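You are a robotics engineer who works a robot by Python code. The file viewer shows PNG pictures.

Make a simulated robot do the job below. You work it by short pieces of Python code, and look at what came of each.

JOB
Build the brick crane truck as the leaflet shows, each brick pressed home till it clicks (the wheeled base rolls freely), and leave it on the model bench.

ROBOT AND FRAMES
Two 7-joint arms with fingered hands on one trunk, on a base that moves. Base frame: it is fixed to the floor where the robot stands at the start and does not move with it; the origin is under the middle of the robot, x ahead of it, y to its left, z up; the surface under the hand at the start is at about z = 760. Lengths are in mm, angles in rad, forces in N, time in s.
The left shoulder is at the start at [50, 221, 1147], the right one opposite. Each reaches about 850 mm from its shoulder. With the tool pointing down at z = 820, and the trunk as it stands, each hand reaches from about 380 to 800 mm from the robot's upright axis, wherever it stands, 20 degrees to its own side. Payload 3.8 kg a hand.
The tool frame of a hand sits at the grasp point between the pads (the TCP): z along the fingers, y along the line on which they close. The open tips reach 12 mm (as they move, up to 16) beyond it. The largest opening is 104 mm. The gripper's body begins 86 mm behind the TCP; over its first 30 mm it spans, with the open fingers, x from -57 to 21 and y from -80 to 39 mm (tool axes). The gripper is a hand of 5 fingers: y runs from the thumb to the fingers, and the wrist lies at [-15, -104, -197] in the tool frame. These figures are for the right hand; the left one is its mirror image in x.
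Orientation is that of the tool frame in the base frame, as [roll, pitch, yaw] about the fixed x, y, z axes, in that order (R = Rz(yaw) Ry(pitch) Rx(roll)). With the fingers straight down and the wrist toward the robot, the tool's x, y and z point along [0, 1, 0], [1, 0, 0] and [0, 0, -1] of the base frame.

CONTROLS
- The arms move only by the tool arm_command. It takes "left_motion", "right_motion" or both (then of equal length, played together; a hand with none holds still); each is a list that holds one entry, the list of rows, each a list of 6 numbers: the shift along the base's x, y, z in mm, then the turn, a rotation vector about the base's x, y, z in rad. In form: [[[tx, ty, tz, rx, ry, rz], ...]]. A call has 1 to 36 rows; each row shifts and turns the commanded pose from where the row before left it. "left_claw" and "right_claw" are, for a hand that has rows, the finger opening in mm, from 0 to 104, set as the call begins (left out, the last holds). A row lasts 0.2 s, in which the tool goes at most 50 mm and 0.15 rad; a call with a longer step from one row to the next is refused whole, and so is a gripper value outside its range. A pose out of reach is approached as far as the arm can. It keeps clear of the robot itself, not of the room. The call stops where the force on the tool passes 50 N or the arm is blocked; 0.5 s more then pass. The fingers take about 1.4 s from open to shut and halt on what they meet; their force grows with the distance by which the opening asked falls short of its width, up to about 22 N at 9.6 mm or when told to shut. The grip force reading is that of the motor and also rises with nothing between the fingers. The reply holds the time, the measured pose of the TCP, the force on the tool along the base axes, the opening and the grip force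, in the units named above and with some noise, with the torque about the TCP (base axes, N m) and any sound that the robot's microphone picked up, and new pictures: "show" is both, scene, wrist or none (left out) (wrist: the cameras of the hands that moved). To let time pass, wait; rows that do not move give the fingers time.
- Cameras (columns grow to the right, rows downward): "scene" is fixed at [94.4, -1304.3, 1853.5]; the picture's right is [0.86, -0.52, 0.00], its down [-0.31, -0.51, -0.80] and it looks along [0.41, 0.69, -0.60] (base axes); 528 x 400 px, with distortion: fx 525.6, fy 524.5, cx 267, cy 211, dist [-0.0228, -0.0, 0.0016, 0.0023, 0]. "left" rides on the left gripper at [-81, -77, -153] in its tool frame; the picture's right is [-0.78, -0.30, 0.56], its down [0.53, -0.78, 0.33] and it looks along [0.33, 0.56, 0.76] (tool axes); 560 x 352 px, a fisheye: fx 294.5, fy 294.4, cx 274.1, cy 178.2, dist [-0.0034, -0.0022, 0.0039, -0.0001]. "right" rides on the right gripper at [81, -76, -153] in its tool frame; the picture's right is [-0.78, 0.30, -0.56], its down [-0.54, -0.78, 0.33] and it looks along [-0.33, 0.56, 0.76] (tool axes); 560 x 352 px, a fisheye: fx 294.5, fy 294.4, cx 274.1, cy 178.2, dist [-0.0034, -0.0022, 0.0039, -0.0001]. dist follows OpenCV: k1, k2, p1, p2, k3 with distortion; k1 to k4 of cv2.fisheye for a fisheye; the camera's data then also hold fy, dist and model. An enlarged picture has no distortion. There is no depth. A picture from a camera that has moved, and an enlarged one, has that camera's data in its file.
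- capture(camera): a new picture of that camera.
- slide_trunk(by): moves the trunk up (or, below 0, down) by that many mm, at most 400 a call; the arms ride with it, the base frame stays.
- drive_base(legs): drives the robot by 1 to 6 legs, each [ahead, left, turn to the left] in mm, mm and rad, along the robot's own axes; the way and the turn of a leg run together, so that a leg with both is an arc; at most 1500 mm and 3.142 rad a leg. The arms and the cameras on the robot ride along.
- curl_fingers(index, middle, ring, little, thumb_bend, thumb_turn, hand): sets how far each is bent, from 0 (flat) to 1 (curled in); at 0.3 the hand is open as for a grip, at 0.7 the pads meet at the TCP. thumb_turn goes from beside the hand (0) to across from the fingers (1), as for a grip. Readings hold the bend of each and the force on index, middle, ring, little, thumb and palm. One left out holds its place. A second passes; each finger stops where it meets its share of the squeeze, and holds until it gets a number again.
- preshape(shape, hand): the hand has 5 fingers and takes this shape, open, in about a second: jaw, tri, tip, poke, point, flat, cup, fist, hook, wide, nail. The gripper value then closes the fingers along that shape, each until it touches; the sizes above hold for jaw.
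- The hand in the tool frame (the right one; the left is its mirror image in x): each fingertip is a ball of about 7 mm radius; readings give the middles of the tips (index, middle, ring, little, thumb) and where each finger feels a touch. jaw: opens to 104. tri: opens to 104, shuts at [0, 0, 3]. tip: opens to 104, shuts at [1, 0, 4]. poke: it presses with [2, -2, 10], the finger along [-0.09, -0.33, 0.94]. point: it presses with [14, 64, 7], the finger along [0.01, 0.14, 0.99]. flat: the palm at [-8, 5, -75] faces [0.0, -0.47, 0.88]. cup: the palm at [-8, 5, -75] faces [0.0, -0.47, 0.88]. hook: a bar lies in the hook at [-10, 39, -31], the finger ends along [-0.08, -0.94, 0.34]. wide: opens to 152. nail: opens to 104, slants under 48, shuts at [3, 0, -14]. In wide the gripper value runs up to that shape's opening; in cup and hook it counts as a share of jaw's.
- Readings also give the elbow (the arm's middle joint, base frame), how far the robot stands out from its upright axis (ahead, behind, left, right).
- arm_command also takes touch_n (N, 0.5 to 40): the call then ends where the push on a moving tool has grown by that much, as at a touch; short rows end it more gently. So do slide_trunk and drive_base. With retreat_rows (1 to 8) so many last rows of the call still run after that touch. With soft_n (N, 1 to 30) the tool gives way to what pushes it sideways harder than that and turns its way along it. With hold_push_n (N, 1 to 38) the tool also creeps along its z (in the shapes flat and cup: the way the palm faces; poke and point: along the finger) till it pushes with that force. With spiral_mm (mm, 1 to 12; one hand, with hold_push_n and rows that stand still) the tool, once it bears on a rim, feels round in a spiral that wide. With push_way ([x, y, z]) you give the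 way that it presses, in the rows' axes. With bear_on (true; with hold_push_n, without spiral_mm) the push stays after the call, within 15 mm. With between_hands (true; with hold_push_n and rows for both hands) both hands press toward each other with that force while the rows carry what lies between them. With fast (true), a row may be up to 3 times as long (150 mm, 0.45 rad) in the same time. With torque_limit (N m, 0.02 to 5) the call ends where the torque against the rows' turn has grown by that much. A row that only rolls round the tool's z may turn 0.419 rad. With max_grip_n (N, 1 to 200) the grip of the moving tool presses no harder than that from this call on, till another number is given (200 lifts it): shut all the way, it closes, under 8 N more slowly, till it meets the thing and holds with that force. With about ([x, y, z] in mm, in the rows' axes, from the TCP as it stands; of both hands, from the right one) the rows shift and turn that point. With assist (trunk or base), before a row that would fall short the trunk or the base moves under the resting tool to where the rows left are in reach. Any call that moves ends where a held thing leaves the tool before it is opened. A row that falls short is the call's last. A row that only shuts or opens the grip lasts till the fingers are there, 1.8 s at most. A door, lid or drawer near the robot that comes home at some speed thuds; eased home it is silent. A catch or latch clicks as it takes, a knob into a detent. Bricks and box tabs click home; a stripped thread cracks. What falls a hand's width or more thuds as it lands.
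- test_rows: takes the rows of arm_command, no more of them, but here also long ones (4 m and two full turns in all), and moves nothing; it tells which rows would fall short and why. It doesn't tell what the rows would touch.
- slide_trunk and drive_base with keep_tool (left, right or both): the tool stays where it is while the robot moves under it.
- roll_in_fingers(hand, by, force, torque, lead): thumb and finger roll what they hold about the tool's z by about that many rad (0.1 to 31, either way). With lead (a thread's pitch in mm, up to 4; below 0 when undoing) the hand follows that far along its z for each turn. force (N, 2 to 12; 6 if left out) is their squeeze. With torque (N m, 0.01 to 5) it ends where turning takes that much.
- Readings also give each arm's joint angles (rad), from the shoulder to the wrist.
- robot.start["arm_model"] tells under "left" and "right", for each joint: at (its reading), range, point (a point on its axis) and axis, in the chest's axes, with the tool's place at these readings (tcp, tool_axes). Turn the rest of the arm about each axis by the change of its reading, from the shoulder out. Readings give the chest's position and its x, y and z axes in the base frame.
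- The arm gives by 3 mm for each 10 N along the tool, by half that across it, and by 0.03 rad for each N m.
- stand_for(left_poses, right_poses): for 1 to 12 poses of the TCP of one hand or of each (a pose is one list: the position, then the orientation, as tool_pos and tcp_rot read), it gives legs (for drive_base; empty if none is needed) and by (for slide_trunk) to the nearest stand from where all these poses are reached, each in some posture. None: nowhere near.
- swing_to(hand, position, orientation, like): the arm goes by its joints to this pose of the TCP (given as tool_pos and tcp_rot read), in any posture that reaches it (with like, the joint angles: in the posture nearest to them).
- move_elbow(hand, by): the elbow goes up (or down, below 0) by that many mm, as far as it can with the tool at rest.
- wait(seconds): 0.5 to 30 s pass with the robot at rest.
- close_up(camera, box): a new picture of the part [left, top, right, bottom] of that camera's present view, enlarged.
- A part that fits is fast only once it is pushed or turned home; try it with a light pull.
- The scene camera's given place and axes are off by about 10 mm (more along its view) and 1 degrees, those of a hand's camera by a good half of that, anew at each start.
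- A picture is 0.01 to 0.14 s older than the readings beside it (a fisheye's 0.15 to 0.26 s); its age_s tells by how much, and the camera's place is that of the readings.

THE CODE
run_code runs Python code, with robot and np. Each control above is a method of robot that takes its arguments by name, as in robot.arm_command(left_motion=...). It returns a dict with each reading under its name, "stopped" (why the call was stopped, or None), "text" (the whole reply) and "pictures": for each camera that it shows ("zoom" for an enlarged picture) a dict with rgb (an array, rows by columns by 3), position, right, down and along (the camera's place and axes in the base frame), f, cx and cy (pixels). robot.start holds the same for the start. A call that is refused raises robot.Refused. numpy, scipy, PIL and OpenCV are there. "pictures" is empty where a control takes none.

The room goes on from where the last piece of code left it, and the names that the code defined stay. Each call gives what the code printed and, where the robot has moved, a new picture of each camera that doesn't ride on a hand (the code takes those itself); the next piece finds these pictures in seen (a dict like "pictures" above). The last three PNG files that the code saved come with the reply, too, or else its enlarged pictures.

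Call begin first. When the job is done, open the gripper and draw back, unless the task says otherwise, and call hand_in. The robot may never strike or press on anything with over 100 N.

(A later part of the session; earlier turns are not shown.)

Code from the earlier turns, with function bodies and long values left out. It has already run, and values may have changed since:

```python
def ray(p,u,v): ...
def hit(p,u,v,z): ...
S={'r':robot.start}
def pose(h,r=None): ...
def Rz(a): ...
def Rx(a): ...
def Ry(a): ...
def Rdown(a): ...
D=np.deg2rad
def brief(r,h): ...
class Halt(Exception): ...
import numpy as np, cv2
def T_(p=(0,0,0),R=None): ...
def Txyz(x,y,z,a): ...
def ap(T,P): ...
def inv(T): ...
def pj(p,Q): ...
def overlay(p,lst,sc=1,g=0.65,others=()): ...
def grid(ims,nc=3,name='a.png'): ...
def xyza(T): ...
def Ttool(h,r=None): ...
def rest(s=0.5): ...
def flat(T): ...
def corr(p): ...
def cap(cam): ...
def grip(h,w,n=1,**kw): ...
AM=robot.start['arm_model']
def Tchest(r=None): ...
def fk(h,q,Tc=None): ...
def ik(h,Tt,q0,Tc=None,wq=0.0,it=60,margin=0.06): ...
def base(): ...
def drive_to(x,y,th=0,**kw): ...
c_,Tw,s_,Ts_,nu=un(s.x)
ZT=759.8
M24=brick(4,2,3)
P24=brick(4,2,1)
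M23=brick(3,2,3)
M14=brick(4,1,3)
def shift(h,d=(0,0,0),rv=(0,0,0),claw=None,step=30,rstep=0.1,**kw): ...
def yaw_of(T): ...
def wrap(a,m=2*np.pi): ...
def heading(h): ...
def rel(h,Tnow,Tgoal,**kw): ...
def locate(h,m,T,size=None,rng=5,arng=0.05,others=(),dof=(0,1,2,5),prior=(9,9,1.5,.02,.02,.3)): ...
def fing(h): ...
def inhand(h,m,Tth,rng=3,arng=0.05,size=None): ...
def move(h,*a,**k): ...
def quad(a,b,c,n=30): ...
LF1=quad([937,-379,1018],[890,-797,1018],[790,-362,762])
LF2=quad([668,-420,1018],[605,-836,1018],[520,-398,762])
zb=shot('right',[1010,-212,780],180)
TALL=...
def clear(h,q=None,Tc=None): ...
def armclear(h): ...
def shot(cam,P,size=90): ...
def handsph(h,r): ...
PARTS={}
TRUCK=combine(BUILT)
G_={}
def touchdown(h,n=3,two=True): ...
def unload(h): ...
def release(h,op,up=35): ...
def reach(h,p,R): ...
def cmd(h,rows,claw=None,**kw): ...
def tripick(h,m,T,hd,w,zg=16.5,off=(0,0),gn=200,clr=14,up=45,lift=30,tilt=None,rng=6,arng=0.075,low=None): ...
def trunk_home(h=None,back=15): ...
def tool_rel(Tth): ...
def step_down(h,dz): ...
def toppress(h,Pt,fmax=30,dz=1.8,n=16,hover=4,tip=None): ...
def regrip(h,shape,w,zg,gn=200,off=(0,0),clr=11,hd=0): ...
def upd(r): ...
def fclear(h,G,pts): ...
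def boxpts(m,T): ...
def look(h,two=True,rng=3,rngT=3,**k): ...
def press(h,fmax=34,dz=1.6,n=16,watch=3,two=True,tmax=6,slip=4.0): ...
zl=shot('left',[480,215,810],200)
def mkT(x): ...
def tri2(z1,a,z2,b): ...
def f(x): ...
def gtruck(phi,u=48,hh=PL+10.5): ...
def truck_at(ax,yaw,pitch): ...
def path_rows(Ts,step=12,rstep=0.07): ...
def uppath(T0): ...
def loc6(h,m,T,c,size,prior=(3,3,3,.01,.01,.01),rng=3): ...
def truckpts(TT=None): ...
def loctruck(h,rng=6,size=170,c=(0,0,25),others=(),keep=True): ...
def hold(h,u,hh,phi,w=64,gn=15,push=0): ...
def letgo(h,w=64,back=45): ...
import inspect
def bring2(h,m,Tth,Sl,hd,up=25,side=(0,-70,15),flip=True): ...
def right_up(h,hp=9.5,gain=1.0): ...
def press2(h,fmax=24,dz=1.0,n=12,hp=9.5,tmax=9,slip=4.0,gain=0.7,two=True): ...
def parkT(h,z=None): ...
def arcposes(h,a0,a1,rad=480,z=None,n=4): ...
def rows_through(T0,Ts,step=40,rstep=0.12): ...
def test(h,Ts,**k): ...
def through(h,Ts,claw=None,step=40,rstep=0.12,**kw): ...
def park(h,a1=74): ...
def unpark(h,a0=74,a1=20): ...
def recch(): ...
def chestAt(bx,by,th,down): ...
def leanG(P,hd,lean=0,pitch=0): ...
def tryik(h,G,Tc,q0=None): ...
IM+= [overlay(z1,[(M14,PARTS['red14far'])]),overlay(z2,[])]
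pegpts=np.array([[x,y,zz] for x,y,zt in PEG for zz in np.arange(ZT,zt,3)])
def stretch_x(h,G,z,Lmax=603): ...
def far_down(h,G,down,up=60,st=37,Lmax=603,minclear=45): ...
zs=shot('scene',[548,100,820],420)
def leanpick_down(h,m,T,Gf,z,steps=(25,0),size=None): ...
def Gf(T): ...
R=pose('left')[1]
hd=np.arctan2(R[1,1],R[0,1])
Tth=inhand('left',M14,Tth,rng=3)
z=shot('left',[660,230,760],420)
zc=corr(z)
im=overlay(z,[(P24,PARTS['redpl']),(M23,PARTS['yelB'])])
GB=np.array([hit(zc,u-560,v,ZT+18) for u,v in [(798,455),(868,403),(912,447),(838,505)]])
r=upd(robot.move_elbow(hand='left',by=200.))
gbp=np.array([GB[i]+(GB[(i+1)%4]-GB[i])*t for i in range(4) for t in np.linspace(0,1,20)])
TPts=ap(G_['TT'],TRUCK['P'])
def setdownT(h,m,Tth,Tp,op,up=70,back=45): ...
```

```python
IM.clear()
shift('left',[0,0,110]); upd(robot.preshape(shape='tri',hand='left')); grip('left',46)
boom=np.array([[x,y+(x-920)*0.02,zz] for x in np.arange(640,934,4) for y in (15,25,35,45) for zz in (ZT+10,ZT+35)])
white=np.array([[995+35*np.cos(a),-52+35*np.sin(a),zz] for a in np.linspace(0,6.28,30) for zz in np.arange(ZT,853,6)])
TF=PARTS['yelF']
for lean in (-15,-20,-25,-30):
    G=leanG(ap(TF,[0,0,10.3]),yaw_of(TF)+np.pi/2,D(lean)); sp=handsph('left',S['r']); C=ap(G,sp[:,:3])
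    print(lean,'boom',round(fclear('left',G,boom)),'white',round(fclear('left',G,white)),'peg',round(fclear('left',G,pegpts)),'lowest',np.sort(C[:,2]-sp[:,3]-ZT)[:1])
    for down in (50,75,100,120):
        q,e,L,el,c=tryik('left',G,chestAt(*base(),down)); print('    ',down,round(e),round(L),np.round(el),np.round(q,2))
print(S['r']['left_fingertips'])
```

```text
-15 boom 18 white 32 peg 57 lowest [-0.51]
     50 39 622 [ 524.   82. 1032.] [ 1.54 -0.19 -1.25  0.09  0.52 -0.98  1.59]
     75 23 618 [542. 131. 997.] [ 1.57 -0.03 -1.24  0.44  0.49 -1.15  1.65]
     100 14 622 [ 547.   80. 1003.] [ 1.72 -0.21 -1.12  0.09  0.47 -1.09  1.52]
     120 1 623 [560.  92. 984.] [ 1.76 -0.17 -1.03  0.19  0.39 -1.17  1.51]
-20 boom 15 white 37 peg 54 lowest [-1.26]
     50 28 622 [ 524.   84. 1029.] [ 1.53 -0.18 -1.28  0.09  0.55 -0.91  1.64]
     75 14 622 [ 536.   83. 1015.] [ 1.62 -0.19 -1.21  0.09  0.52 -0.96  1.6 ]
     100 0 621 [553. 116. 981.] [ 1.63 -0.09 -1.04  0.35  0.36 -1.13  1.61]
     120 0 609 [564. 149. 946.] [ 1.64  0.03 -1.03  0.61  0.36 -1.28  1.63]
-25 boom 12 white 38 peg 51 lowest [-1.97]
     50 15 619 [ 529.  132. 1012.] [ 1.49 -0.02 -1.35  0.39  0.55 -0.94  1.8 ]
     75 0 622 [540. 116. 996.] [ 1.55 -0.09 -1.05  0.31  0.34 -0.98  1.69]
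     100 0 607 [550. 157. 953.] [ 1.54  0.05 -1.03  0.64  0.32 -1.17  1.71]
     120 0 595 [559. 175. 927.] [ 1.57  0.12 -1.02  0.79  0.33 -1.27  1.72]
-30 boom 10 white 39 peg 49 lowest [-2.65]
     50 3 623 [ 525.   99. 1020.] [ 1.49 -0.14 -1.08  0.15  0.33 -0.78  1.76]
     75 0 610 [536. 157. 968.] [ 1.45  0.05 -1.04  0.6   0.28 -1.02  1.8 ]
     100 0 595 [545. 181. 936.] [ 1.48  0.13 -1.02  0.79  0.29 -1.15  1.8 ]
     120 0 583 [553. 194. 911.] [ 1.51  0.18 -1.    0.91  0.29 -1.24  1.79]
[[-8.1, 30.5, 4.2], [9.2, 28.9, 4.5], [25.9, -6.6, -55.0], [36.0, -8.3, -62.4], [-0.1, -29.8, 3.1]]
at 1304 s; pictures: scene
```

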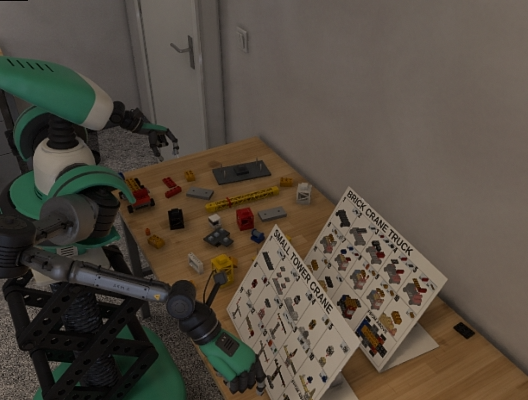

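```python
IM.clear()
upd(robot.preshape(shape='tip',hand='left')); grip('left',46)
def elbow_up(h,by=150.):
    r=upd(robot.move_elbow(hand=h,by=float(by))); 
    if r['stopped']: print('elbow stop',r['stopped'])
def far_down(h,G,down,up=60,st=27,Lmax=606,minclear=40):
    d0=S['r']['trunk travel left (down, up)'][0]+224; n=int(np.ceil((down-d0)/st)); st=(down-d0)/max(n,1)
    z=G[2,3]+up+(down-d0)
    move(h,[stretch_x(h,G,z,Lmax),G[1,3],z],G[:3,:3],quiet=True); elbow_up(h,60); rest(); print(pose(h)[0],S['r'][h+'_elbow'],round(armclear(h)))
    for k in range(n):
        if armclear(h)<minclear+35: raise Halt('arm low')
        r=upd(robot.slide_trunk(by=-float(st))); z-=st
        if r['stopped']: raise Halt(r['stopped'])
        a=round(armclear(h))
        move(h,[stretch_x(h,G,z,Lmax),G[1,3],z],G[:3,:3],quiet=True,step=20); elbow_up(h,60); rest(); print('  ',r['trunk travel left (down, up)'],a,pose(h)[0],S['r'][h+'_elbow'],round(armclear(h)))
def Gf(T):
    G=leanG(ap(T,[0,0,10.6]),yaw_of(TF0)+np.pi/2+wrap(yaw_of(T)-yaw_of(TF0)),D(-22)); return T_(G[:3,1]*1.0)@G
TF0=TF.copy()
far_down('left',Gf(TF),110,up=60)
TF,i,z=locate('left',M23,TF,size=150,rng=8); print(xyza(TF),i['inl'],i['nvis']); IM.append(overlay(z,[(M23,TF)])); grid(IM,1)
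```

```text
[957.2  56.6 946. ] [527.5, 163.7, 1143.2] 230
   [-202.0, 254.0] 145 [965.5  60.8 921.8] [534.2, 169.0, 1117.5] 207
   [-180.0, 276.0] 119 [971.9  61.6 899.3] [544.0, 171.6, 1090.5] 182
   [-158.0, 298.0] 94 [980.4  61.8 877.7] [553.4, 171.8, 1066.1] 157
   [-136.0, 321.0] 71 [992.5  61.1 856.9] [563.1, 170.9, 1039.1] 132
   [-114.0, 343.0] 50 [995.2  60.6 834.3] [573.3, 183.6, 1007.4] 105
(993.67 58.63 758.79 | r0.00 p0.00 yaw -34.63) 177 203
at 1334 s; pictures: scene, a.png
```

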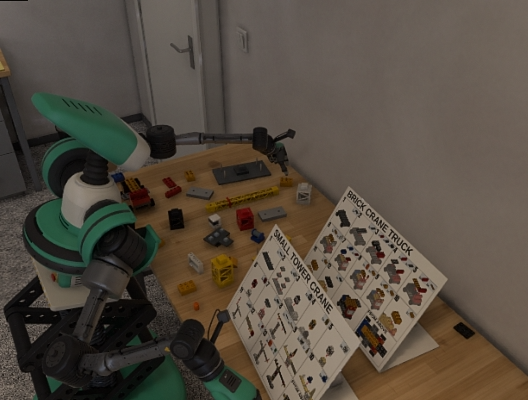

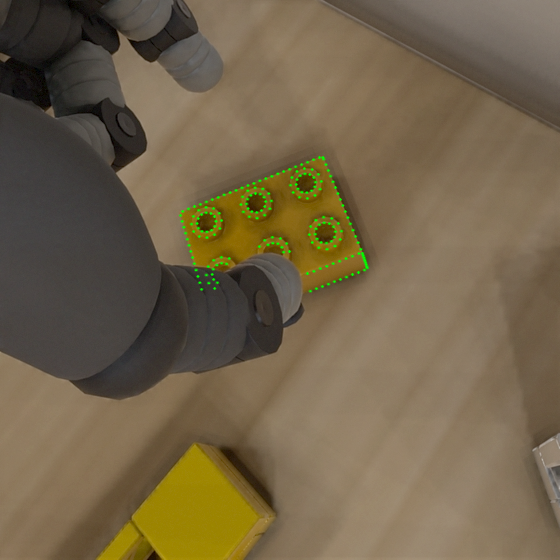

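```python
IM.clear()
def leanpick_close(h,m,T,Gf,z,w,gn=14,size=130,lift=30):
    for k in range(4):
        d=Gf(T)[:3,3]-z['Tt'][:3,3]
        if abs(d@z['Tt'][:3,0])<0.9 and abs(d[2])<1.3: break
        if np.linalg.norm(d)>6: raise Halt('far off')
        rel(h,z['Tt'],Gf(T)); rest(); T,i,z=locate(h,m,T,size=size,rng=2,arng=0); print('off',Gf(T)[:3,3]-z['Tt'][:3,3])
    grip(h,0,max_grip_n=gn); rest(1.3); print(fing(h))
    if S['r'][h+'_opening']<w-12.5: raise Halt('grip too narrow')
    shift(h,[0,0,lift],step=10); rest(); print(fing(h))
    Tth=inv(z['Tt'])@T; Tth[1,3]=-1.5
    return inhand(h,m,Tth,rng=4)
TF,z=leanpick_down('left',M23,TF,Gf,z,size=130)
Tth=leanpick_close('left',M23,TF,Gf,z,32)
grid(IM,2)
```

```text
elbow [571.5, 179.8, 996.7] 92
(994.61 59.03 758.75 | r0.00 p0.00 yaw -34.76) 209 238 off [  0.34   1.1  -22.81]
elbow [569.1, 174.9, 982.1] 81
(994.44 59.11 759.77 | r0.00 p0.00 yaw -34.82) 200 235 off [-0.43 -0.99  0.52]
open 26.8 grip 14.0 ff [13.1, 0.0, 0.0, 0.0, 13.0, 0.1] tips [[-0.5, 20.8, 3.6], [9.4, -3.6, -58.2], [-0.2, -20.8, 2.1]] F [-0.8, -0.2, 0.4]
open 26.8 grip 14.8 ff [13.0, 0.1, 0.0, 0.0, 13.1, 0.0] tips [[-0.5, 20.8, 3.6], [9.4, -3.6, -58.2], [-0.2, -20.8, 2.1]] F [0.3, -0.2, 0.2]
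held (994.05 62.99 790.92 | r-0.58 p0.94 yaw -34.56) | in tool [ 4.48  0.25 12.87] 182 217 [0.081, 0.11, 0.183, 0.003, 0.004, 0.002]
at 1342 s; pictures: scene, a.png
```

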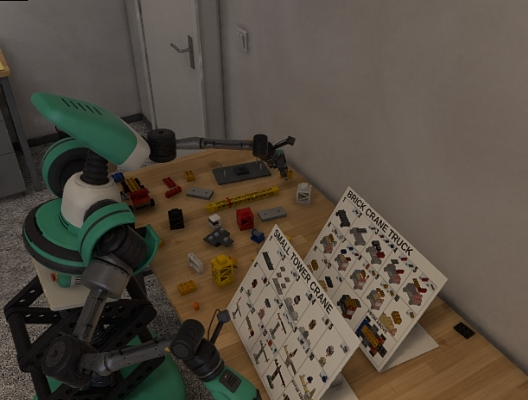

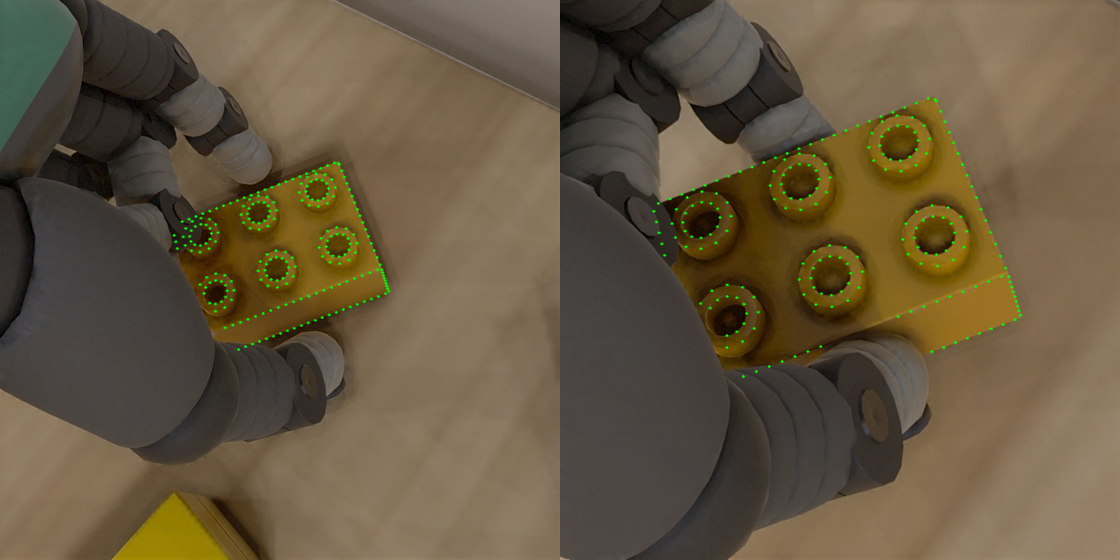

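```python
IM.clear()
shift('left',[0,0,40],step=10)
trunk_home('left',back=18); rest(); print(pose('left')[0],S['r']['left_elbow'],fing('left'))
elbow_up('left',100)
PARTS['yelF']=setdownT('left',M23,Tth,Txyz(630,385,ZT,D(-80)),44)
grid(IM,2)
```

```text
trunk [-159.0, 298.0] [223.8, -60.9, 1081.3] None
trunk [-204.0, 253.0] [205.5, -60.1, 1129.6] None
trunk [-224.0, 233.0] [198.7, -59.0, 1151.7] None
[938.9  61.1 955.1] [506.2, 116.5, 1037.6] open 26.5 grip 13.6 ff [12.9, 0.1, 0.0, 0.0, 12.9, 0.0] tips [[-0.5, 20.8, 3.6], [9.4, -3.6, -58.2], [0.4, -20.9, 3.1]] F [-0.5, -0.8, 0.9]
[195.0, 452.8, 1149.9] {'leaf': (669, 'upper'), 'wall': (395, 'hand'), 'tall': (165, 'hand'), 'bench': (189, 'wrist')}
held (632.67 388.26 878.50 | r-0.10 p0.05 yaw -80.69) | in tool [ 3.83  0.19 12.58] 191 220 [0.081, 0.104, 0.17, 0.003, 0.004, 0.002]
[206.4, 453.4, 1148.1] {'leaf': (669, 'upper'), 'wall': (400, 'hand'), 'tall': (133, 'hand'), 'bench': (139, 'wrist')}
[left] t=1361.6 p=[628.8 386.9 772.6] rpy=[3.138, 0.4, 1.754] F=[-0.1, -0.5, -0.2] open=26.7 grip=14.5 STOP:stopped in row 15 (left hand): the force on the tool changed by as much as was asked; the commanded pose now lies on the row's line, as far along as the tool got
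(629.05 385.54 760.67 | r0.00 p0.00 yaw -79.88) 194 222
at 1365 s; pictures: scene, a.png
```

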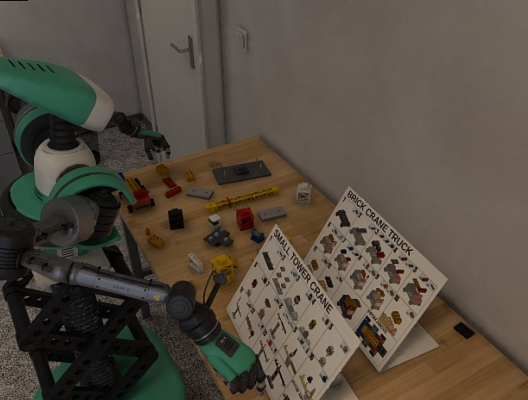

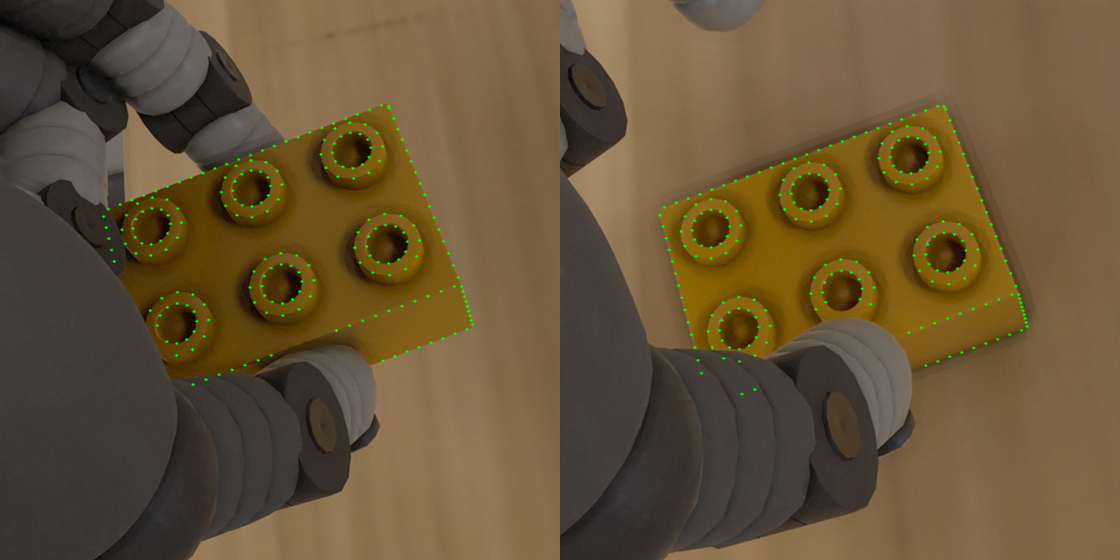

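```python
IM.clear()
shift('left',[0,0,150])
G=leanG([900,-130,950],D(-55),0,D(22)); q,e,L,el,c=tryik('left',G,Tchest(),np.array(S['r']['left_joint angles'])); print(np.round(q,2),e,L,el,c)
print(test('left',[T_([760,150,980],Rdown(D(-20))),G]))
through('left',[T_([760,150,980],Rdown(D(-20))),G],claw=100); rest(); print(clear('left'))
zA=shot('left',[930,-480,850],520); zA2=shot('left',[985,-500,780],240)
IM+=[overlay(zA,[]),overlay(zA2,[(M24,PARTS['yel24'])])]; grid(IM,2)
```

```text
[ 1.53  0.15 -1.31  0.77  1.81 -0.67 -0.63] 0.01119621554426108 597.054926977027 [ 524.6   177.28 1097.54] {'leaf': (228, 'hand'), 'wall': (128, 'hand'), 'tall': (139, 'hand'), 'bench': (228, 'wrist')}
(15, 'every row is in reach')
{'leaf': (229, 'hand'), 'wall': (132, 'hand'), 'tall': (142, 'hand'), 'bench': (223, 'elbow')}
at 1371 s; pictures: scene, a.png
```

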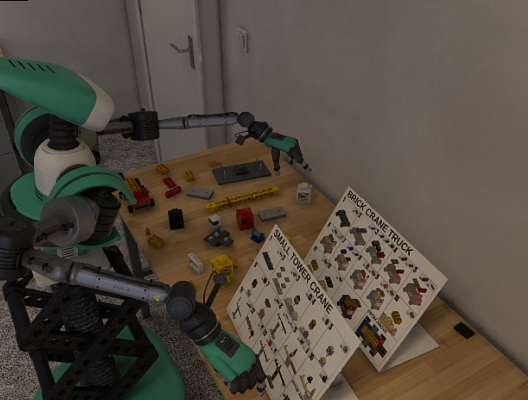

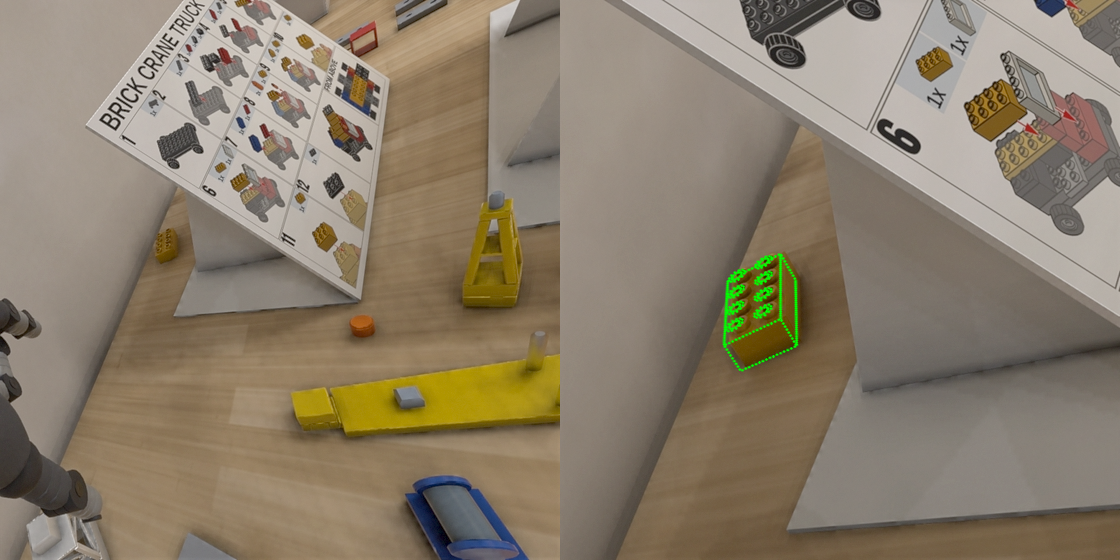

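```python
IM.clear()
a=corr(zA); b_=corr(zA2)
print('cam',a['position'])
print('foot corner',hit(b_,790-560,530,ZT+3),'foot edge far',hit(b_,857-560,365,ZT+3),'foot front',hit(a,360,301,ZT+3))
P0=hit(b_,862-560,390,ZT+3); P1=hit(b_,1118-560,346,ZT+3); print('rib base',P0,P1)
n=np.cross(P1-P0,[0,0,1.]); n/=np.linalg.norm(n)
def hitp(c,u,v,P,n):
    d=ray(c,u,v); o=np.array(c['position']); return o+d*((P-o)@n)/(d@n)
print('rib rear edge',[hitp(b_,u-560,v,P0,n) for u,v in [(857,365),(840,250),(825,145)]])
print('wall foot',[hit(b_,u-560,v,ZT) for u,v in [(610,550),(700,360),(790,140)]])
print('yellow jib',[hit(a,u,v,ZT+20) for u,v in [(292,392),(300,420),(558,357),(558,412)]],'peg',hit(a,535,365,ZT+20))
print('A frame',hit(a,490,305,ZT),'cap',hit(a,362,330,ZT+5),'winch',hit(a,450,510,ZT+25),'grey',hit(a,190,535,ZT+18))
print('leaf corners',LF1.min(0),LF1.max(0),LF2.min(0),LF2.max(0))
for LF in (LF1,LF2):
    uv=pj(zA,LF) if False else None
T24,i,z=locate('left',M24,PARTS['yel24'],size=130,rng=6); print(xyza(T24),i['inl'],i['nvis']); 
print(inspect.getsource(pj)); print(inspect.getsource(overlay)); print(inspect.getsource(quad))
zb=shot('scene',[183,-59,300],1100); IM+=[overlay(z,[(M24,T24)]),overlay(zb,[])]; grid(IM,2)
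```

```text
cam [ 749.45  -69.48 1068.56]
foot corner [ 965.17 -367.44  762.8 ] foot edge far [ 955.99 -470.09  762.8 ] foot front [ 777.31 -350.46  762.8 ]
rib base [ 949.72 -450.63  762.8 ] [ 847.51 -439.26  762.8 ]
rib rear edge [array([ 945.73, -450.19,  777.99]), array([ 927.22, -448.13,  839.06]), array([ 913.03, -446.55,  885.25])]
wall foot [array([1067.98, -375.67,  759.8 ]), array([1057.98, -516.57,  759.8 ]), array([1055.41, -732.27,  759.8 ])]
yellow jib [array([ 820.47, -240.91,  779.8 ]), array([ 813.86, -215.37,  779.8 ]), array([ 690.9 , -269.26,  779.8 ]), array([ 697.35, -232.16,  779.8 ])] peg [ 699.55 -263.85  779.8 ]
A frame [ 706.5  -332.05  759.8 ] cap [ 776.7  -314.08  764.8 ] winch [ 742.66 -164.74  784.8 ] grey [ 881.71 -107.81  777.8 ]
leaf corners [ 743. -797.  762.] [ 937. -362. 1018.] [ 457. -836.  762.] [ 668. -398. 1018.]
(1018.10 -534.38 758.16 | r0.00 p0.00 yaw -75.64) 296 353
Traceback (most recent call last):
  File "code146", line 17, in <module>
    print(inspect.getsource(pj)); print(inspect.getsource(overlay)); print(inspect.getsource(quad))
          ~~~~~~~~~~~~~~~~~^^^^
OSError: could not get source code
at 1371 s; pictures: 2272_zoom.png
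```

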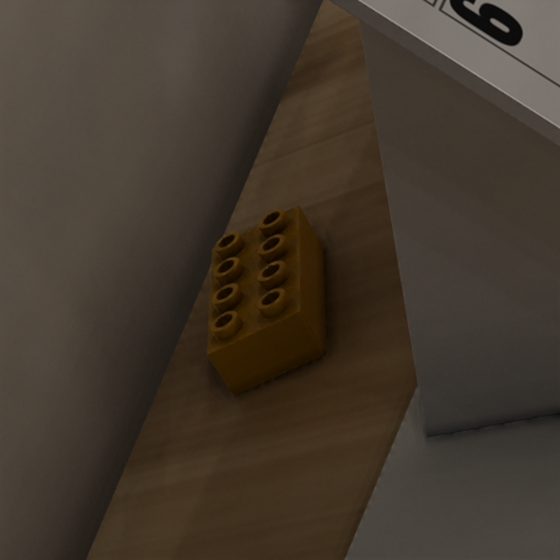

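```python
IM.clear()
PARTS['yel24']=T24; T24[2,3]=ZT
rest()
zb=shot('scene',[183,-59,450],1000); IM+=[overlay(zb,[])]
zb2=shot('right',[250,-150,300],1000); IM+=[overlay(zb2,[])]
grid(IM,2)
```

```text
at 1371 s; pictures: scene, a.png
```

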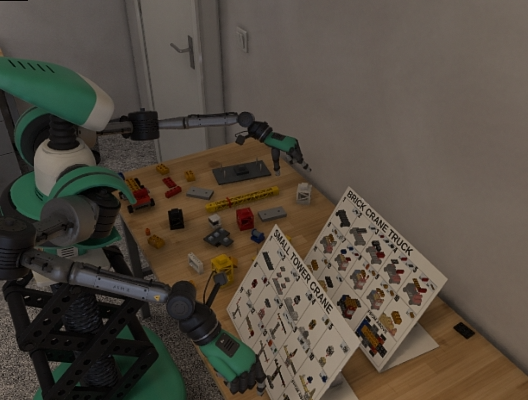

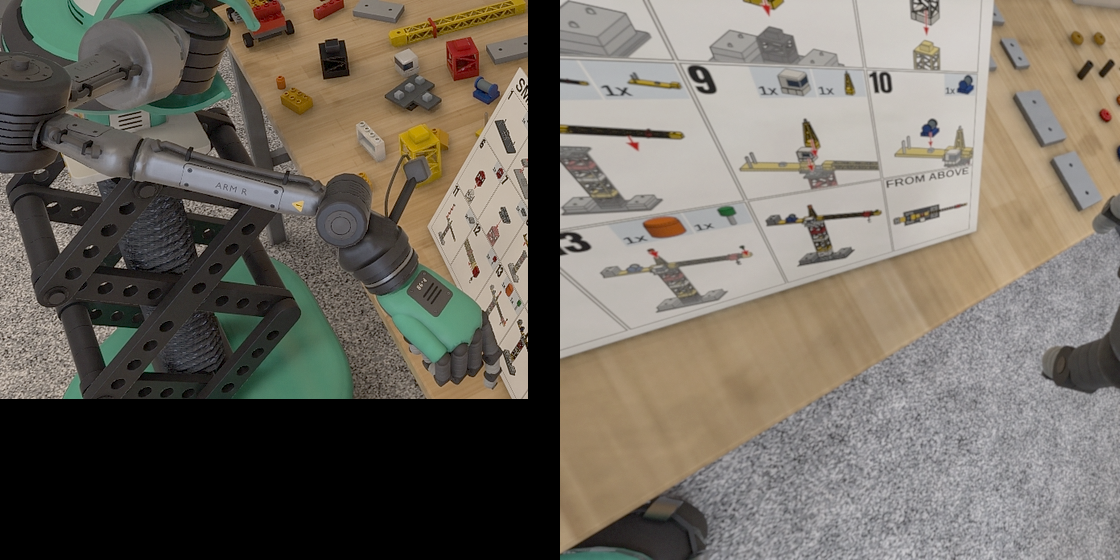

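```python
IM.clear()
upd(robot.preshape(shape='point',hand='left')); rest(); print(S['r']['left_fingertips'])
TIPP=np.array(S['r']['left_fingertips'][0],float)
zb=shot('scene',pose('left')[0]+[0,0,40],380); IM+=[overlay(zb,[])]
zb=shot('left',ap(Ttool('left'),TIPP),260); IM+=[overlay(zb,[])]
grid(IM,2)
from scipy.spatial import cKDTree
def wallx(y): return 1072+0.0235*y
rib=[]
for y in np.arange(-445,-720,-10):
    dx=(y+445)*0.11
    for t in np.linspace(0,1,22):
        A=np.array([950+dx,y,762]); B=np.array([893+dx,y,950]); C=np.array([800+dx,y,762])
        rib.append(A+(B-A)*t)
        if y>-450 or y<-705:
            for s in np.linspace(0,1,14): rib.append((A+(B-A)*t)*s+C*(1-s))
rib=np.array(rib)
def quadpts(A,B,C,Dd,n=40):
    s,t=np.meshgrid(np.linspace(0,1,n),np.linspace(0,1,n)); s=s.reshape(-1,1);t=t.reshape(-1,1)
    return (1-t)*((1-s)*np.array(A)+s*np.array(B))+t*((1-s)*np.array(Dd)+s*np.array(C))
board=quadpts([778,-350,762],[937,-365,1018],[888,-800,1018],[735,-785,762])
def cyl(x,y,r,zt): return np.array([[x+r*k*np.cos(a),y+r*k*np.sin(a),zz] for a in np.linspace(0,6.28,16) for zz in np.linspace(ZT,zt,8) for k in (1,0.4)])
OBS={'leaf':np.vstack([board,rib,LF1]),'leaf2':LF2,'tall':np.vstack([cyl(*t) for t in TALL]+[quadpts([820,-215,790],[822,-245,790],[620,-290,790],[615,-245,790],12),cyl(700,-264,6,820),cyl(704,-350,22,860)])}
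KD={k:cKDTree(v) for k,v in OBS.items()}
print(np.array([LF1[np.argmax(LF1[:,1]+0.2*LF1[:,2])],LF1[np.argmax(LF1[:,1]-0.2*LF1[:,2])]]))
```

```text
[[-14.3, 62.1, -0.1], [9.3, -6.4, -56.9], [25.4, -9.6, -61.9], [37.3, -9.3, -67.2], [-18.2, 30.7, -26.6]]
[[ 937. -379. 1018.]
 [ 790. -362.  762.]]
at 1373 s; pictures: scene, a.png
```

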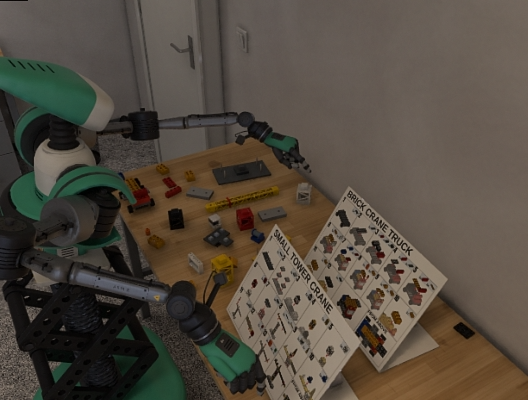

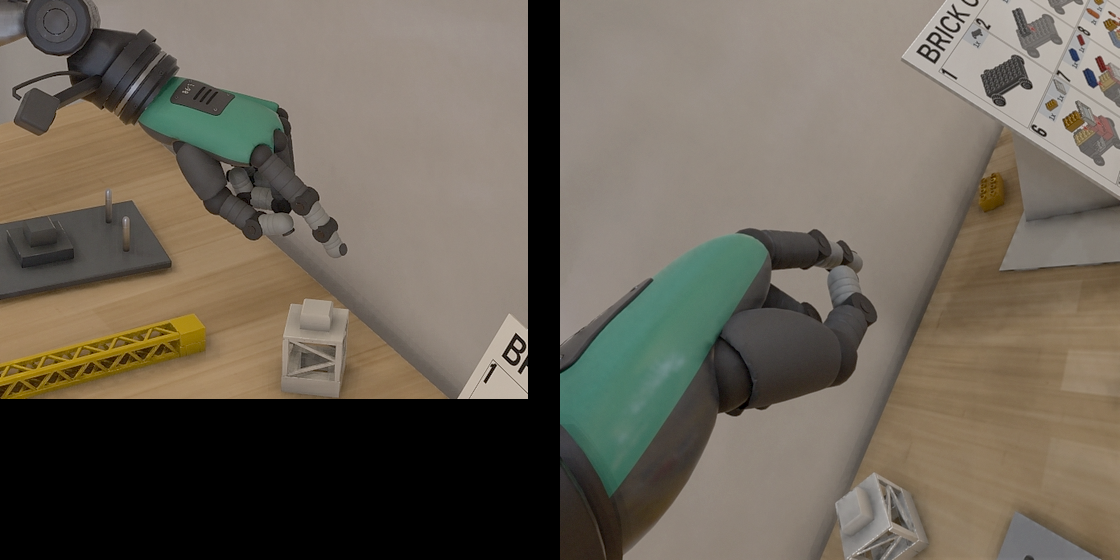

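```python
def pointsph(h):
    s=-1 if h=='left' else 1; o=[]
    def c_(a,b,ra,rb):
        a=np.array(a,float)*[s,1,1];b=np.array(b,float)*[s,1,1]
        for t in np.linspace(0,1,int(np.linalg.norm(b-a)/8)+2): o.append((*(a+(b-a)*t),ra+(rb-ra)*t))
    c_([14,58,-16],[12,42,-55],9,10); c_([12,42,-55],[9,8,-95],11,13)
    for x in (-9,-26,-44): c_([x,30,-48],[x,8,-95],12,14); c_([x,30,-48],[x,-6,-55],11,10)
    c_([18,31,-27],[16,4,-34],9,11); c_([16,4,-34],[12,-25,-65],12,15); c_([12,-25,-65],[6,-40,-95],16,24)
    c_([-15,-5,-95],[-15,-70,-150],38,42); c_([-15,-70,-150],[-15,-104,-197],42,48); c_([30,-90,-180],[81,-82,-162],12,14); c_([84,-82,-162],[84,-82,-162],28,28)
    return np.array(o)
def armsph(h,q,Tc):
    T,p,ax=fk(h,q,Tc); o=[]
    for t in np.linspace(0,1,7): o.append((*(p[1]+(p[3]-p[1])*t),50))
    o.append((*p[3],70))
    for t in np.linspace(0.15,1,10): o.append((*(p[3]+(p[5]-p[3])*t),42))
    o.append((*p[5],55)); o.append((*p[6],52)); return np.array(o)
def allclear(h,G,q,Tc,hs):
    C=np.vstack([np.c_[ap(G,hs[:,:3]),hs[:,3]],armsph(h,q,Tc)]); res={}
    for k,t in KD.items():
        d=t.query(C[:,:3])[0]-C[:,3]; res[k]=round(d.min())
    res['wall']=round((wallx(C[:,1])-C[:,0]-C[:,3]).min()); m_=C[:,0]+C[:,3]>390; res['bench']=round((C[m_,2]-C[m_,3]-ZT).min()); return res
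def tipG(P,hd,lean,pitch,tip):
    R=Rdown(hd)@Rx(-pitch)@Ry(lean); return T_(np.array(P)-R@tip,R)
HSL=pointsph('left'); NEST=ap(T24,[-16,0,26.4]); print(NEST)
out=[]
for th in (0,-15,-30):
  for down in (100,150):
    for sy in (-150,-220,-280):
      by=sy-(221*np.cos(D(th))+100*np.sin(D(th))); Tc=chestAt(180,by,D(th),down); best=None
      for hd in (-55,-65,-75):
        for pitch in (15,25,32):
          for lean in (0,15,30):
            G=tipG(NEST,D(hd),D(lean),D(pitch),TIPP); q,e=ik('left',G,[1.5,0.15,-1.3,0.7,1.8,-0.6,-0.8],Tc,it=40)
            if e>1: continue
            _,p,_=fk('left',q,Tc); L=np.linalg.norm(p[5]-p[1])
            if L>614: continue
            c=allclear('left',G,q,Tc,HSL); sc=min(c['leaf'],c['leaf2'],c['wall']+15,c['bench']+25)
            if best is None or sc>best[0]: best=(sc,hd,pitch,lean,round(L),c,np.round(q,2))
      print(th,down,round(by),best)
```

```text
[1014.13 -518.88  786.2 ]
0 100 -371 None
0 100 -441 (-40, -55, 25, 30, 595, {'leaf': -40, 'leaf2': 100, 'tall': 8, 'wall': 47, 'bench': 16}, array([ 1.57,  0.15, -1.5 ,  0.79,  0.82, -0.23,  0.05]))
0 100 -501 (-27, -55, 32, 15, 612, {'leaf': -27, 'leaf2': 93, 'tall': 1, 'wall': 34, 'bench': 11}, array([ 1.43,  0.16, -0.99,  0.56,  1.97, -0.48, -1.38]))
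0 150 -371 (-27, -55, 32, 15, 600, {'leaf': -27, 'leaf2': 160, 'tall': 22, 'wall': 34, 'bench': 11}, array([ 1.7 ,  0.08, -1.38,  0.74,  1.59, -0.28, -0.57]))
0 150 -441 (-8, -75, 32, 30, 607, {'leaf': -8, 'leaf2': 134, 'tall': -21, 'wall': 26, 'bench': 8}, array([ 1.57,  0.14, -0.97,  0.64,  1.96, -0.55, -1.57]))
0 150 -501 (-8, -75, 32, 30, 601, {'leaf': -8, 'leaf2': 111, 'tall': -43, 'wall': 26, 'bench': 8}, array([ 1.54,  0.26, -0.93,  0.72,  2.  , -0.62, -1.6 ]))
-15 100 -338 (-8, -75, 32, 30, 609, {'leaf': -8, 'leaf2': 170, 'tall': 20, 'wall': 26, 'bench': 8}, array([ 1.36,  0.24, -0.89,  0.62,  1.98, -0.4 , -1.65]))
-15 100 -408 (-8, -75, 32, 30, 594, {'leaf': -8, 'leaf2': 160, 'tall': 13, 'wall': 26, 'bench': 8}, array([ 1.29,  0.43, -0.88,  0.8 ,  2.02, -0.45, -1.62]))
-15 100 -468 (-8, -75, 32, 30, 588, {'leaf': -8, 'leaf2': 137, 'tall': -7, 'wall': 26, 'bench': 8}, array([ 1.24,  0.56, -0.83,  0.87,  2.09, -0.51, -1.68]))
-15 150 -338 (0, -75, 32, 15, 607, {'leaf': 0, 'leaf2': 184, 'tall': -1, 'wall': 8, 'bench': 11}, array([ 1.6 ,  0.32, -0.97,  0.64,  2.01, -0.68, -1.36]))
-15 150 -408 (0, -75, 32, 15, 596, {'leaf': 0, 'leaf2': 167, 'tall': -6, 'wall': 8, 'bench': 11}, array([ 1.54,  0.5 , -0.95,  0.78,  2.05, -0.74, -1.37]))
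-15 150 -468 (0, -75, 32, 15, 592, {'leaf': 0, 'leaf2': 139, 'tall': -5, 'wall': 8, 'bench': 11}, array([ 1.5 ,  0.61, -0.91,  0.82,  2.11, -0.81, -1.43]))
-30 100 -291 (0, -75, 32, 15, 604, {'leaf': 0, 'leaf2': 199, 'tall': 33, 'wall': 8, 'bench': 11}, array([ 1.34,  0.56, -0.88,  0.69,  2.11, -0.59, -1.47]))
-30 100 -361 (0, -75, 32, 15, 591, {'leaf': 0, 'leaf2': 184, 'tall': 28, 'wall': 8, 'bench': 11}, array([ 1.25,  0.73, -0.85,  0.84,  2.18, -0.63, -1.5 ]))
-30 100 -421 (0, -75, 32, 15, 586, {'leaf': 0, 'leaf2': 159, 'tall': 33, 'wall': 8, 'bench': 11}, array([ 1.18,  0.85, -0.81,  0.88,  2.27, -0.7 , -1.56]))
-30 150 -291 (8, -75, 32, 0, 612, {'leaf': 29, 'leaf2': 189, 'tall': 6, 'wall': -7, 'bench': 12}, array([ 1.58,  0.56, -0.91,  0.57,  2.15, -0.92, -1.32]))
-30 150 -361 (8, -75, 32, 0, 602, {'leaf': 29, 'leaf2': 168, 'tall': 1, 'wall': -7, 'bench': 12}, array([ 1.5 ,  0.74, -0.88,  0.71,  2.21, -0.97, -1.33]))
-30 150 -421 (8, -75, 32, 0, 600, {'leaf': 29, 'leaf2': 131, 'tall': 11, 'wall': -7, 'bench': 12}, array([ 1.46,  0.85, -0.86,  0.73,  2.28, -1.05, -1.38]))
at 1373 s; pictures: none, as the robot has not moved
```

```python
import time
from scipy.optimize import minimize
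print(np.round(AM['left']['range'],2))
HS={'left':pointsph('left'),'right':pointsph('right')}; TP_={'left':TIPP,'right':TIPP*[-1,1,1]}
def handclear(h,G):
    hs=HS[h]; C=np.c_[ap(G,hs[:,:3]),hs[:,3]]
    return dict(leaf=(KD['leaf'].query(C[:,:3])[0]-C[:,3]).min(),wall=(wallx(C[:,1])-C[:,0]-C[:,3]).min(),bench=(C[:,2]-C[:,3]-ZT).min())
for h in ('left','right'):
    res=[]
    for hd in range(-110,-19,8):
        for pitch in range(0,46,6):
            for lean in range(-60,61,10):
                G=tipG(NEST,D(hd),D(lean),D(pitch),TP_[h]); c=handclear(h,G); W=ap(G,[15 if h=='left' else -15,-104,-197])
                fdir=G[:3,:3]@np.array([0,0.2,0.98])
                if fdir[2]>-0.6 or c['bench']<8: continue
                res.append((min(c['leaf'],c['wall']),hd,pitch,lean,np.round(W),{k:round(v) for k,v in c.items()}))
    for xm in (880,910,940,970):
        rr=[r for r in res if r[4][0]<xm]; print(h,xm,max(rr,key=lambda r:r[0]) if rr else None)
```

```text
[[-1.15  2.97]
 [-0.4   2.57]
 [-2.57  2.57]
 [ 0.03  2.51]
 [-2.86  2.86]
 [-2.01  2.01]
 [-3.    3.  ]]
left 880 (np.float64(-12.561059429778139), -78, 24, 40, array([ 866., -325.,  874.]), {'leaf': -13, 'wall': 34, 'bench': 12})
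left 910 (np.float64(1.351577024475617), -86, 24, 40, array([ 895., -306.,  874.]), {'leaf': 1, 'wall': 25, 'bench': 12})
left 940 (np.float64(17.33882743135655), -94, 18, 40, array([ 925., -302.,  896.]), {'leaf': 17, 'wall': 17, 'bench': 20})
left 970 (np.float64(18.228144052887274), -110, 0, 50, array([ 947., -318.,  935.]), {'leaf': 20, 'wall': 18, 'bench': 28})
right 880 (np.float64(-14.814218965277718), -30, 24, -40, array([ 875., -318.,  874.]), {'leaf': -15, 'wall': 40, 'bench': 12})
right 910 (np.float64(-1.3048981806277435), -38, 24, -40, array([ 904., -301.,  874.]), {'leaf': -1, 'wall': 38, 'bench': 12})
right 940 (np.float64(12.388302828855096), -30, 6, -50, array([ 924., -314.,  917.]), {'leaf': 12, 'wall': 35, 'bench': 27})
right 970 (np.float64(26.858758452928434), -38, 6, -50, array([ 953., -304.,  917.]), {'leaf': 27, 'wall': 30, 'bench': 27})
at 1373 s; pictures: none, as the robot has not moved
```

```python
IM.clear()
through('left',[T_([760,150,1000],Rdown(D(-20))),T_([640,260,1000],Rdown(0))]); elbow_up('left',100)
drive_to(-30,-59,0.0)
rest()
# left camera looks back at the robot's front
b=base()
G=T_([b[0]+520,b[1]+330,1010],Rdown(D(-100))@Rx(D(-5))); print(test('left',[G])); 
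zs=shot('scene',[b[0]+100,b[1],450],1000); IM.append(overlay(zs,[]))
through('left',[G]); rest()
zl=shot('left',[b[0]+200,b[1],400],1100); IM.append(overlay(zl,[])); grid(IM,2)
```

```text
drive [-22.7, -62.3, 0.006] None [531.0, 388.0, 579.0, 744.0]
(15, 'every row is in reach')
Traceback (most recent call last):
  File "code151", line 8, in <module>
    zs=shot('scene',[b[0]+100,b[1],450],1000); IM.append(overlay(zs,[]))
  File "code49", line 30, in shot
    z=_shot0(cam,P,size); z['r']={k:v for k,v in S['r'].items() if k not in('pictures','text','arm_model')}
  File "code11", line 15, in shot
    fp=fakepic(cam); u,v=proj(fp,np.array(P,float)); d=np.linalg.norm(np.array(P)-fp['position'])
  File "code11", line 10, in fakepic
    T=Tnom(sc)@Tv(CAL['scene']); p={k:v for k,v in sc.items() if k!='rgb'}
      ~~~~^^^^
TypeError: 'int' object is not subscriptable
at 1380 s; pictures: scene
```

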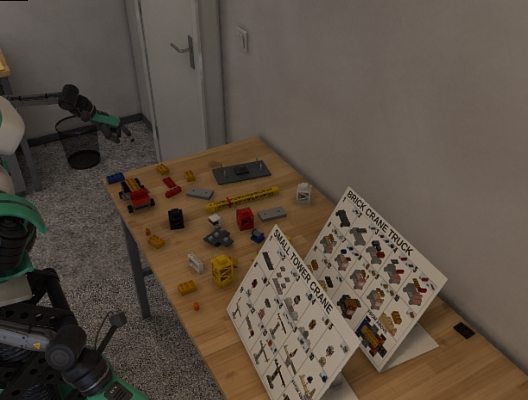

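```python
import dis, builtins, types
sc=robot.start['pictures']['scene']
def gl(code):
    s={i.argval for i in dis.get_instructions(code) if i.opname=='LOAD_GLOBAL'}
    for c in code.co_consts:
        if isinstance(c,types.CodeType): s|=gl(c)
    return s
use={}
for k,v in list(globals().items()):
    if inspect.isfunction(v) and v.__globals__ is globals():
        for g in gl(v.__code__):
            if g in globals() and not callable(globals()[g]) and not inspect.ismodule(globals()[g]): use.setdefault(g,[]).append(k)
print({g:u[:3] for g,u in use.items()})
IM.clear(); b=base()
zs=shot('scene',[b[0]+100,b[1],450],1000); IM.append(overlay(zs,[]))
through('left',[T_([b[0]+520,b[1]+330,1010],Rdown(D(-100))@Rx(D(-5)))]); rest()
zl=shot('left',[b[0]+200,b[1],400],1100); IM.append(overlay(zl,[])); grid(IM,2)
```

```text
{'robot': ['zoom', 'cmd', 'zoom_at'], 'PT': ['f', 'slot'], 'PL': ['f', 'slot'], 'HEARD': ['upd'], 'S': ['upd', 'pose', 'shot'], 'R0': ['Rdown'], 'DIM': ['brick', 'dims_fit', 'init_px'], 'CAL': ['Tcam', 'fakepic', '_Tcam0'], 'FISH': ['fakepic'], 'sc': ['fakepic'], 'MOUNT': ['fakepic', '_shot0'], 'ZT': ['init_px', 'setdown', 'init_c'], 'AM': ['fk', 'ik'], 'OB': ['collect'], 'REF': ['collect'], 'names': ['un'], 'M24': ['meas'], 'Tblue': ['meas'], 'IM': ['approach', 'inhand', 'look'], 'TALL': ['clear', 'armclear'], 'LF2': ['clear', 'armclear'], 'LF1': ['clear', 'armclear'], 'WALL': ['clear'], 'z': ['h2'], 'QN': ['swing'], 'SC6': ['fitN'], 'TRUCK': ['look', 'seat', 'align'], 'G_': ['look', 'correct', 'over'], 'PRT': ['seat', '_look', 'loctruck'], 'BUILT': ['seat', 'commit', 'truckpts'], 'PRH': ['seat', '_look'], 'PRT2': ['press', 'right_up', 'press2'], 'AX': ['truck_at', 'uppath'], 'y0': ['uppath'], 'CH': ['recch', 'chestAt'], 'QS': ['tryik'], 'TF0': ['Gf'], 'KD':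 ['allclear', 'handclear'], 'HS': ['handclear']}
at 1385 s; pictures: scene, a.png
```

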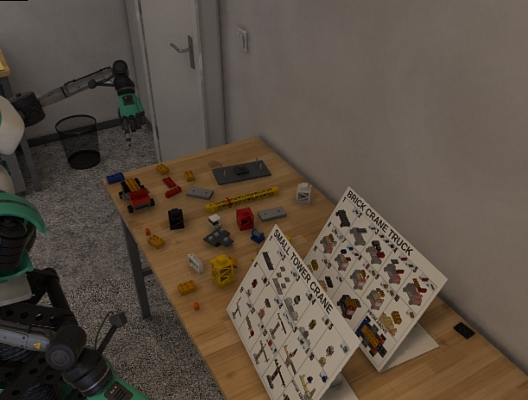

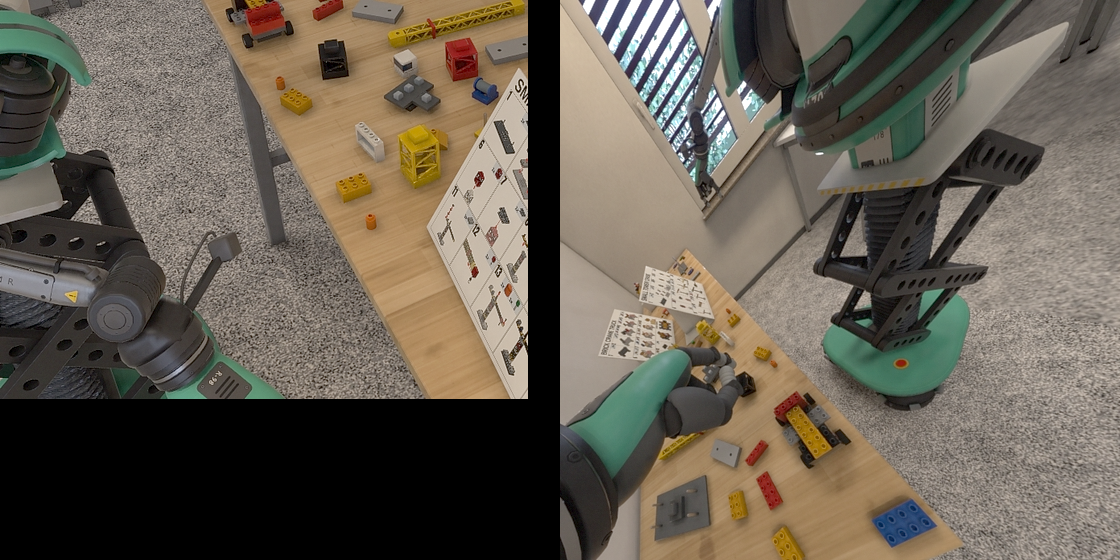

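```python
IM.clear()
through('left',[T_([b[0]+450,b[1]+330,1010],Rdown(D(0)))])
p0,R0r=pose('right')
G=T_([b[0]+260,b[1]-640,800],Rdown(D(-35))@Rx(D(-10))); print(test('right',[G]))
through('right',[G]); rest()
zr=shot('right',[520,-450,200],1000); IM.append(overlay(zr,[])); print(zr['position'])
pc=cap('right'); 
grid(IM,1)
```

```text
(6, 'every row is in reach')
[ 204.9 -575.   939.6]
at 1391 s; pictures: scene, a.png
```

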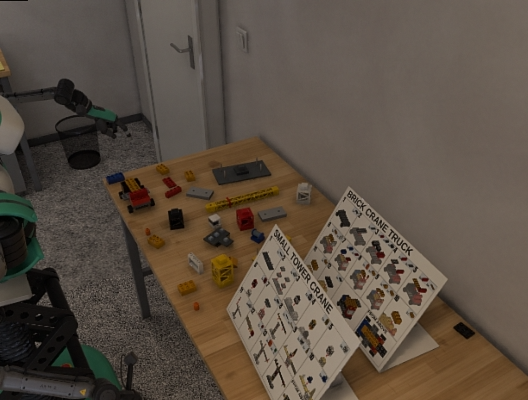

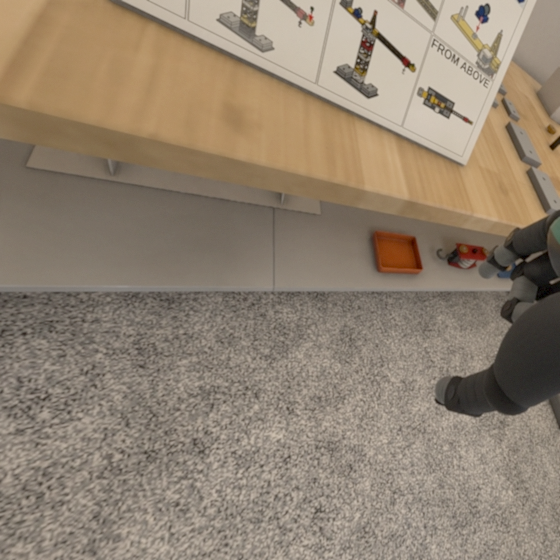

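```python
IM.clear()
G=T_([b[0]+200,b[1]-640,560],Rdown(D(-35))@Rx(D(-15))); print(test('right',[G]))
through('right',[T_([b[0]+200,b[1]-640,780],G[:3,:3]),G]); rest()
zr2=shot('right',[520,-450,200],700); IM.append(overlay(zr2,[])); print(zr2['position'])
zr3=shot('right',[b[0]+180,b[1]-300,120],600); IM.append(overlay(zr3,[]))
c_=corr(zl)
for nm,u,v,zz in [('wheel a',884,404,60),('wheel b',935,402,60),('wheel c',910,410,60),('plat FL',925,183,770),('plat FR',818,190,770),('scis top front L',985,132,700)]: print(nm,hit(c_,u-560,v,zz)-[b[0],b[1],0])
grid(IM,2)
```

```text
(7, 'right hand would fall short: row 6, 7 (row 6: joint 2, 3 at its end (1 is at the shoulder); short by 37.0 mm and 0.017 rad; another posture of the arm reaches the last pose; with assist the robot looks for a place from which the rows are in reach)')
Traceback (most recent call last):
  File "code154", line 3, in <module>
    through('right',[T_([b[0]+200,b[1]-640,780],G[:3,:3]),G]); rest()
    ~~~~~~~^^^^^^^^^^^^^^^^^^^^^^^^^^^^^^^^^^^^^^^^^^^^^^^^^^
  File "code129", line 5, in through
    if 'would fall short' in t: raise Halt(t)
                                ^^^^^^^^^^^^^
Halt: right hand would fall short: row 7, 8 (row 7: joint 2, 3 at its end (1 is at the shoulder); short by 38.0 mm and 0.0 rad; another posture of the arm reaches the last pose; with assist the robot looks for a place from which the rows are in reach)
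right fingertips at the last pose, as now bent (base frame): [[211.0, -728.0, 565.0], [157.0, -701.0, 602.0], [144.0, -711.0, 610.0], [136.0, -719.0, 616.0], [141.0, -678.0, 543.0]]
at 1392 s; pictures: scene
```

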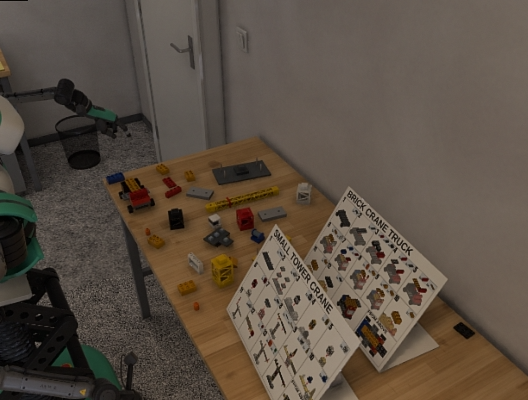

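```python
IM.clear()
G=T_([b[0]+220,b[1]-600,650],Rdown(D(-35))@Rx(D(-15))); print(test('right',[G]))
through('right',[G]); rest()
zr2=shot('right',[520,-450,200],700); IM.append(overlay(zr2,[])); print(zr2['position'])
zr3=shot('right',[b[0]+220,b[1]-300,120],600); IM.append(overlay(zr3,[]))
c_=corr(zl)
for nm,u,v,zz in [('wheel a',884,404,60),('wheel b',935,402,60),('wheel c',910,410,60),('plat FL',925,183,770),('plat FR',818,190,770),('scis top front L',985,132,700)]: print(nm,hit(c_,u-560,v,zz)-[b[0],b[1],0])
grid(IM,2)
```

```text
(5, 'every row is in reach')
[ 151.5 -530.9  777.5]
wheel a [201.63 186.26  60.  ]
wheel b [ 61.83 293.6   60.  ]
wheel c [151.16 267.46  60.  ]
plat FL [-109.52   -6.68  770.  ]
plat FR [-125.98 -426.82  770.  ]
scis top front L [-362.25  -70.36  700.  ]
at 1396 s; pictures: scene, a.png
```

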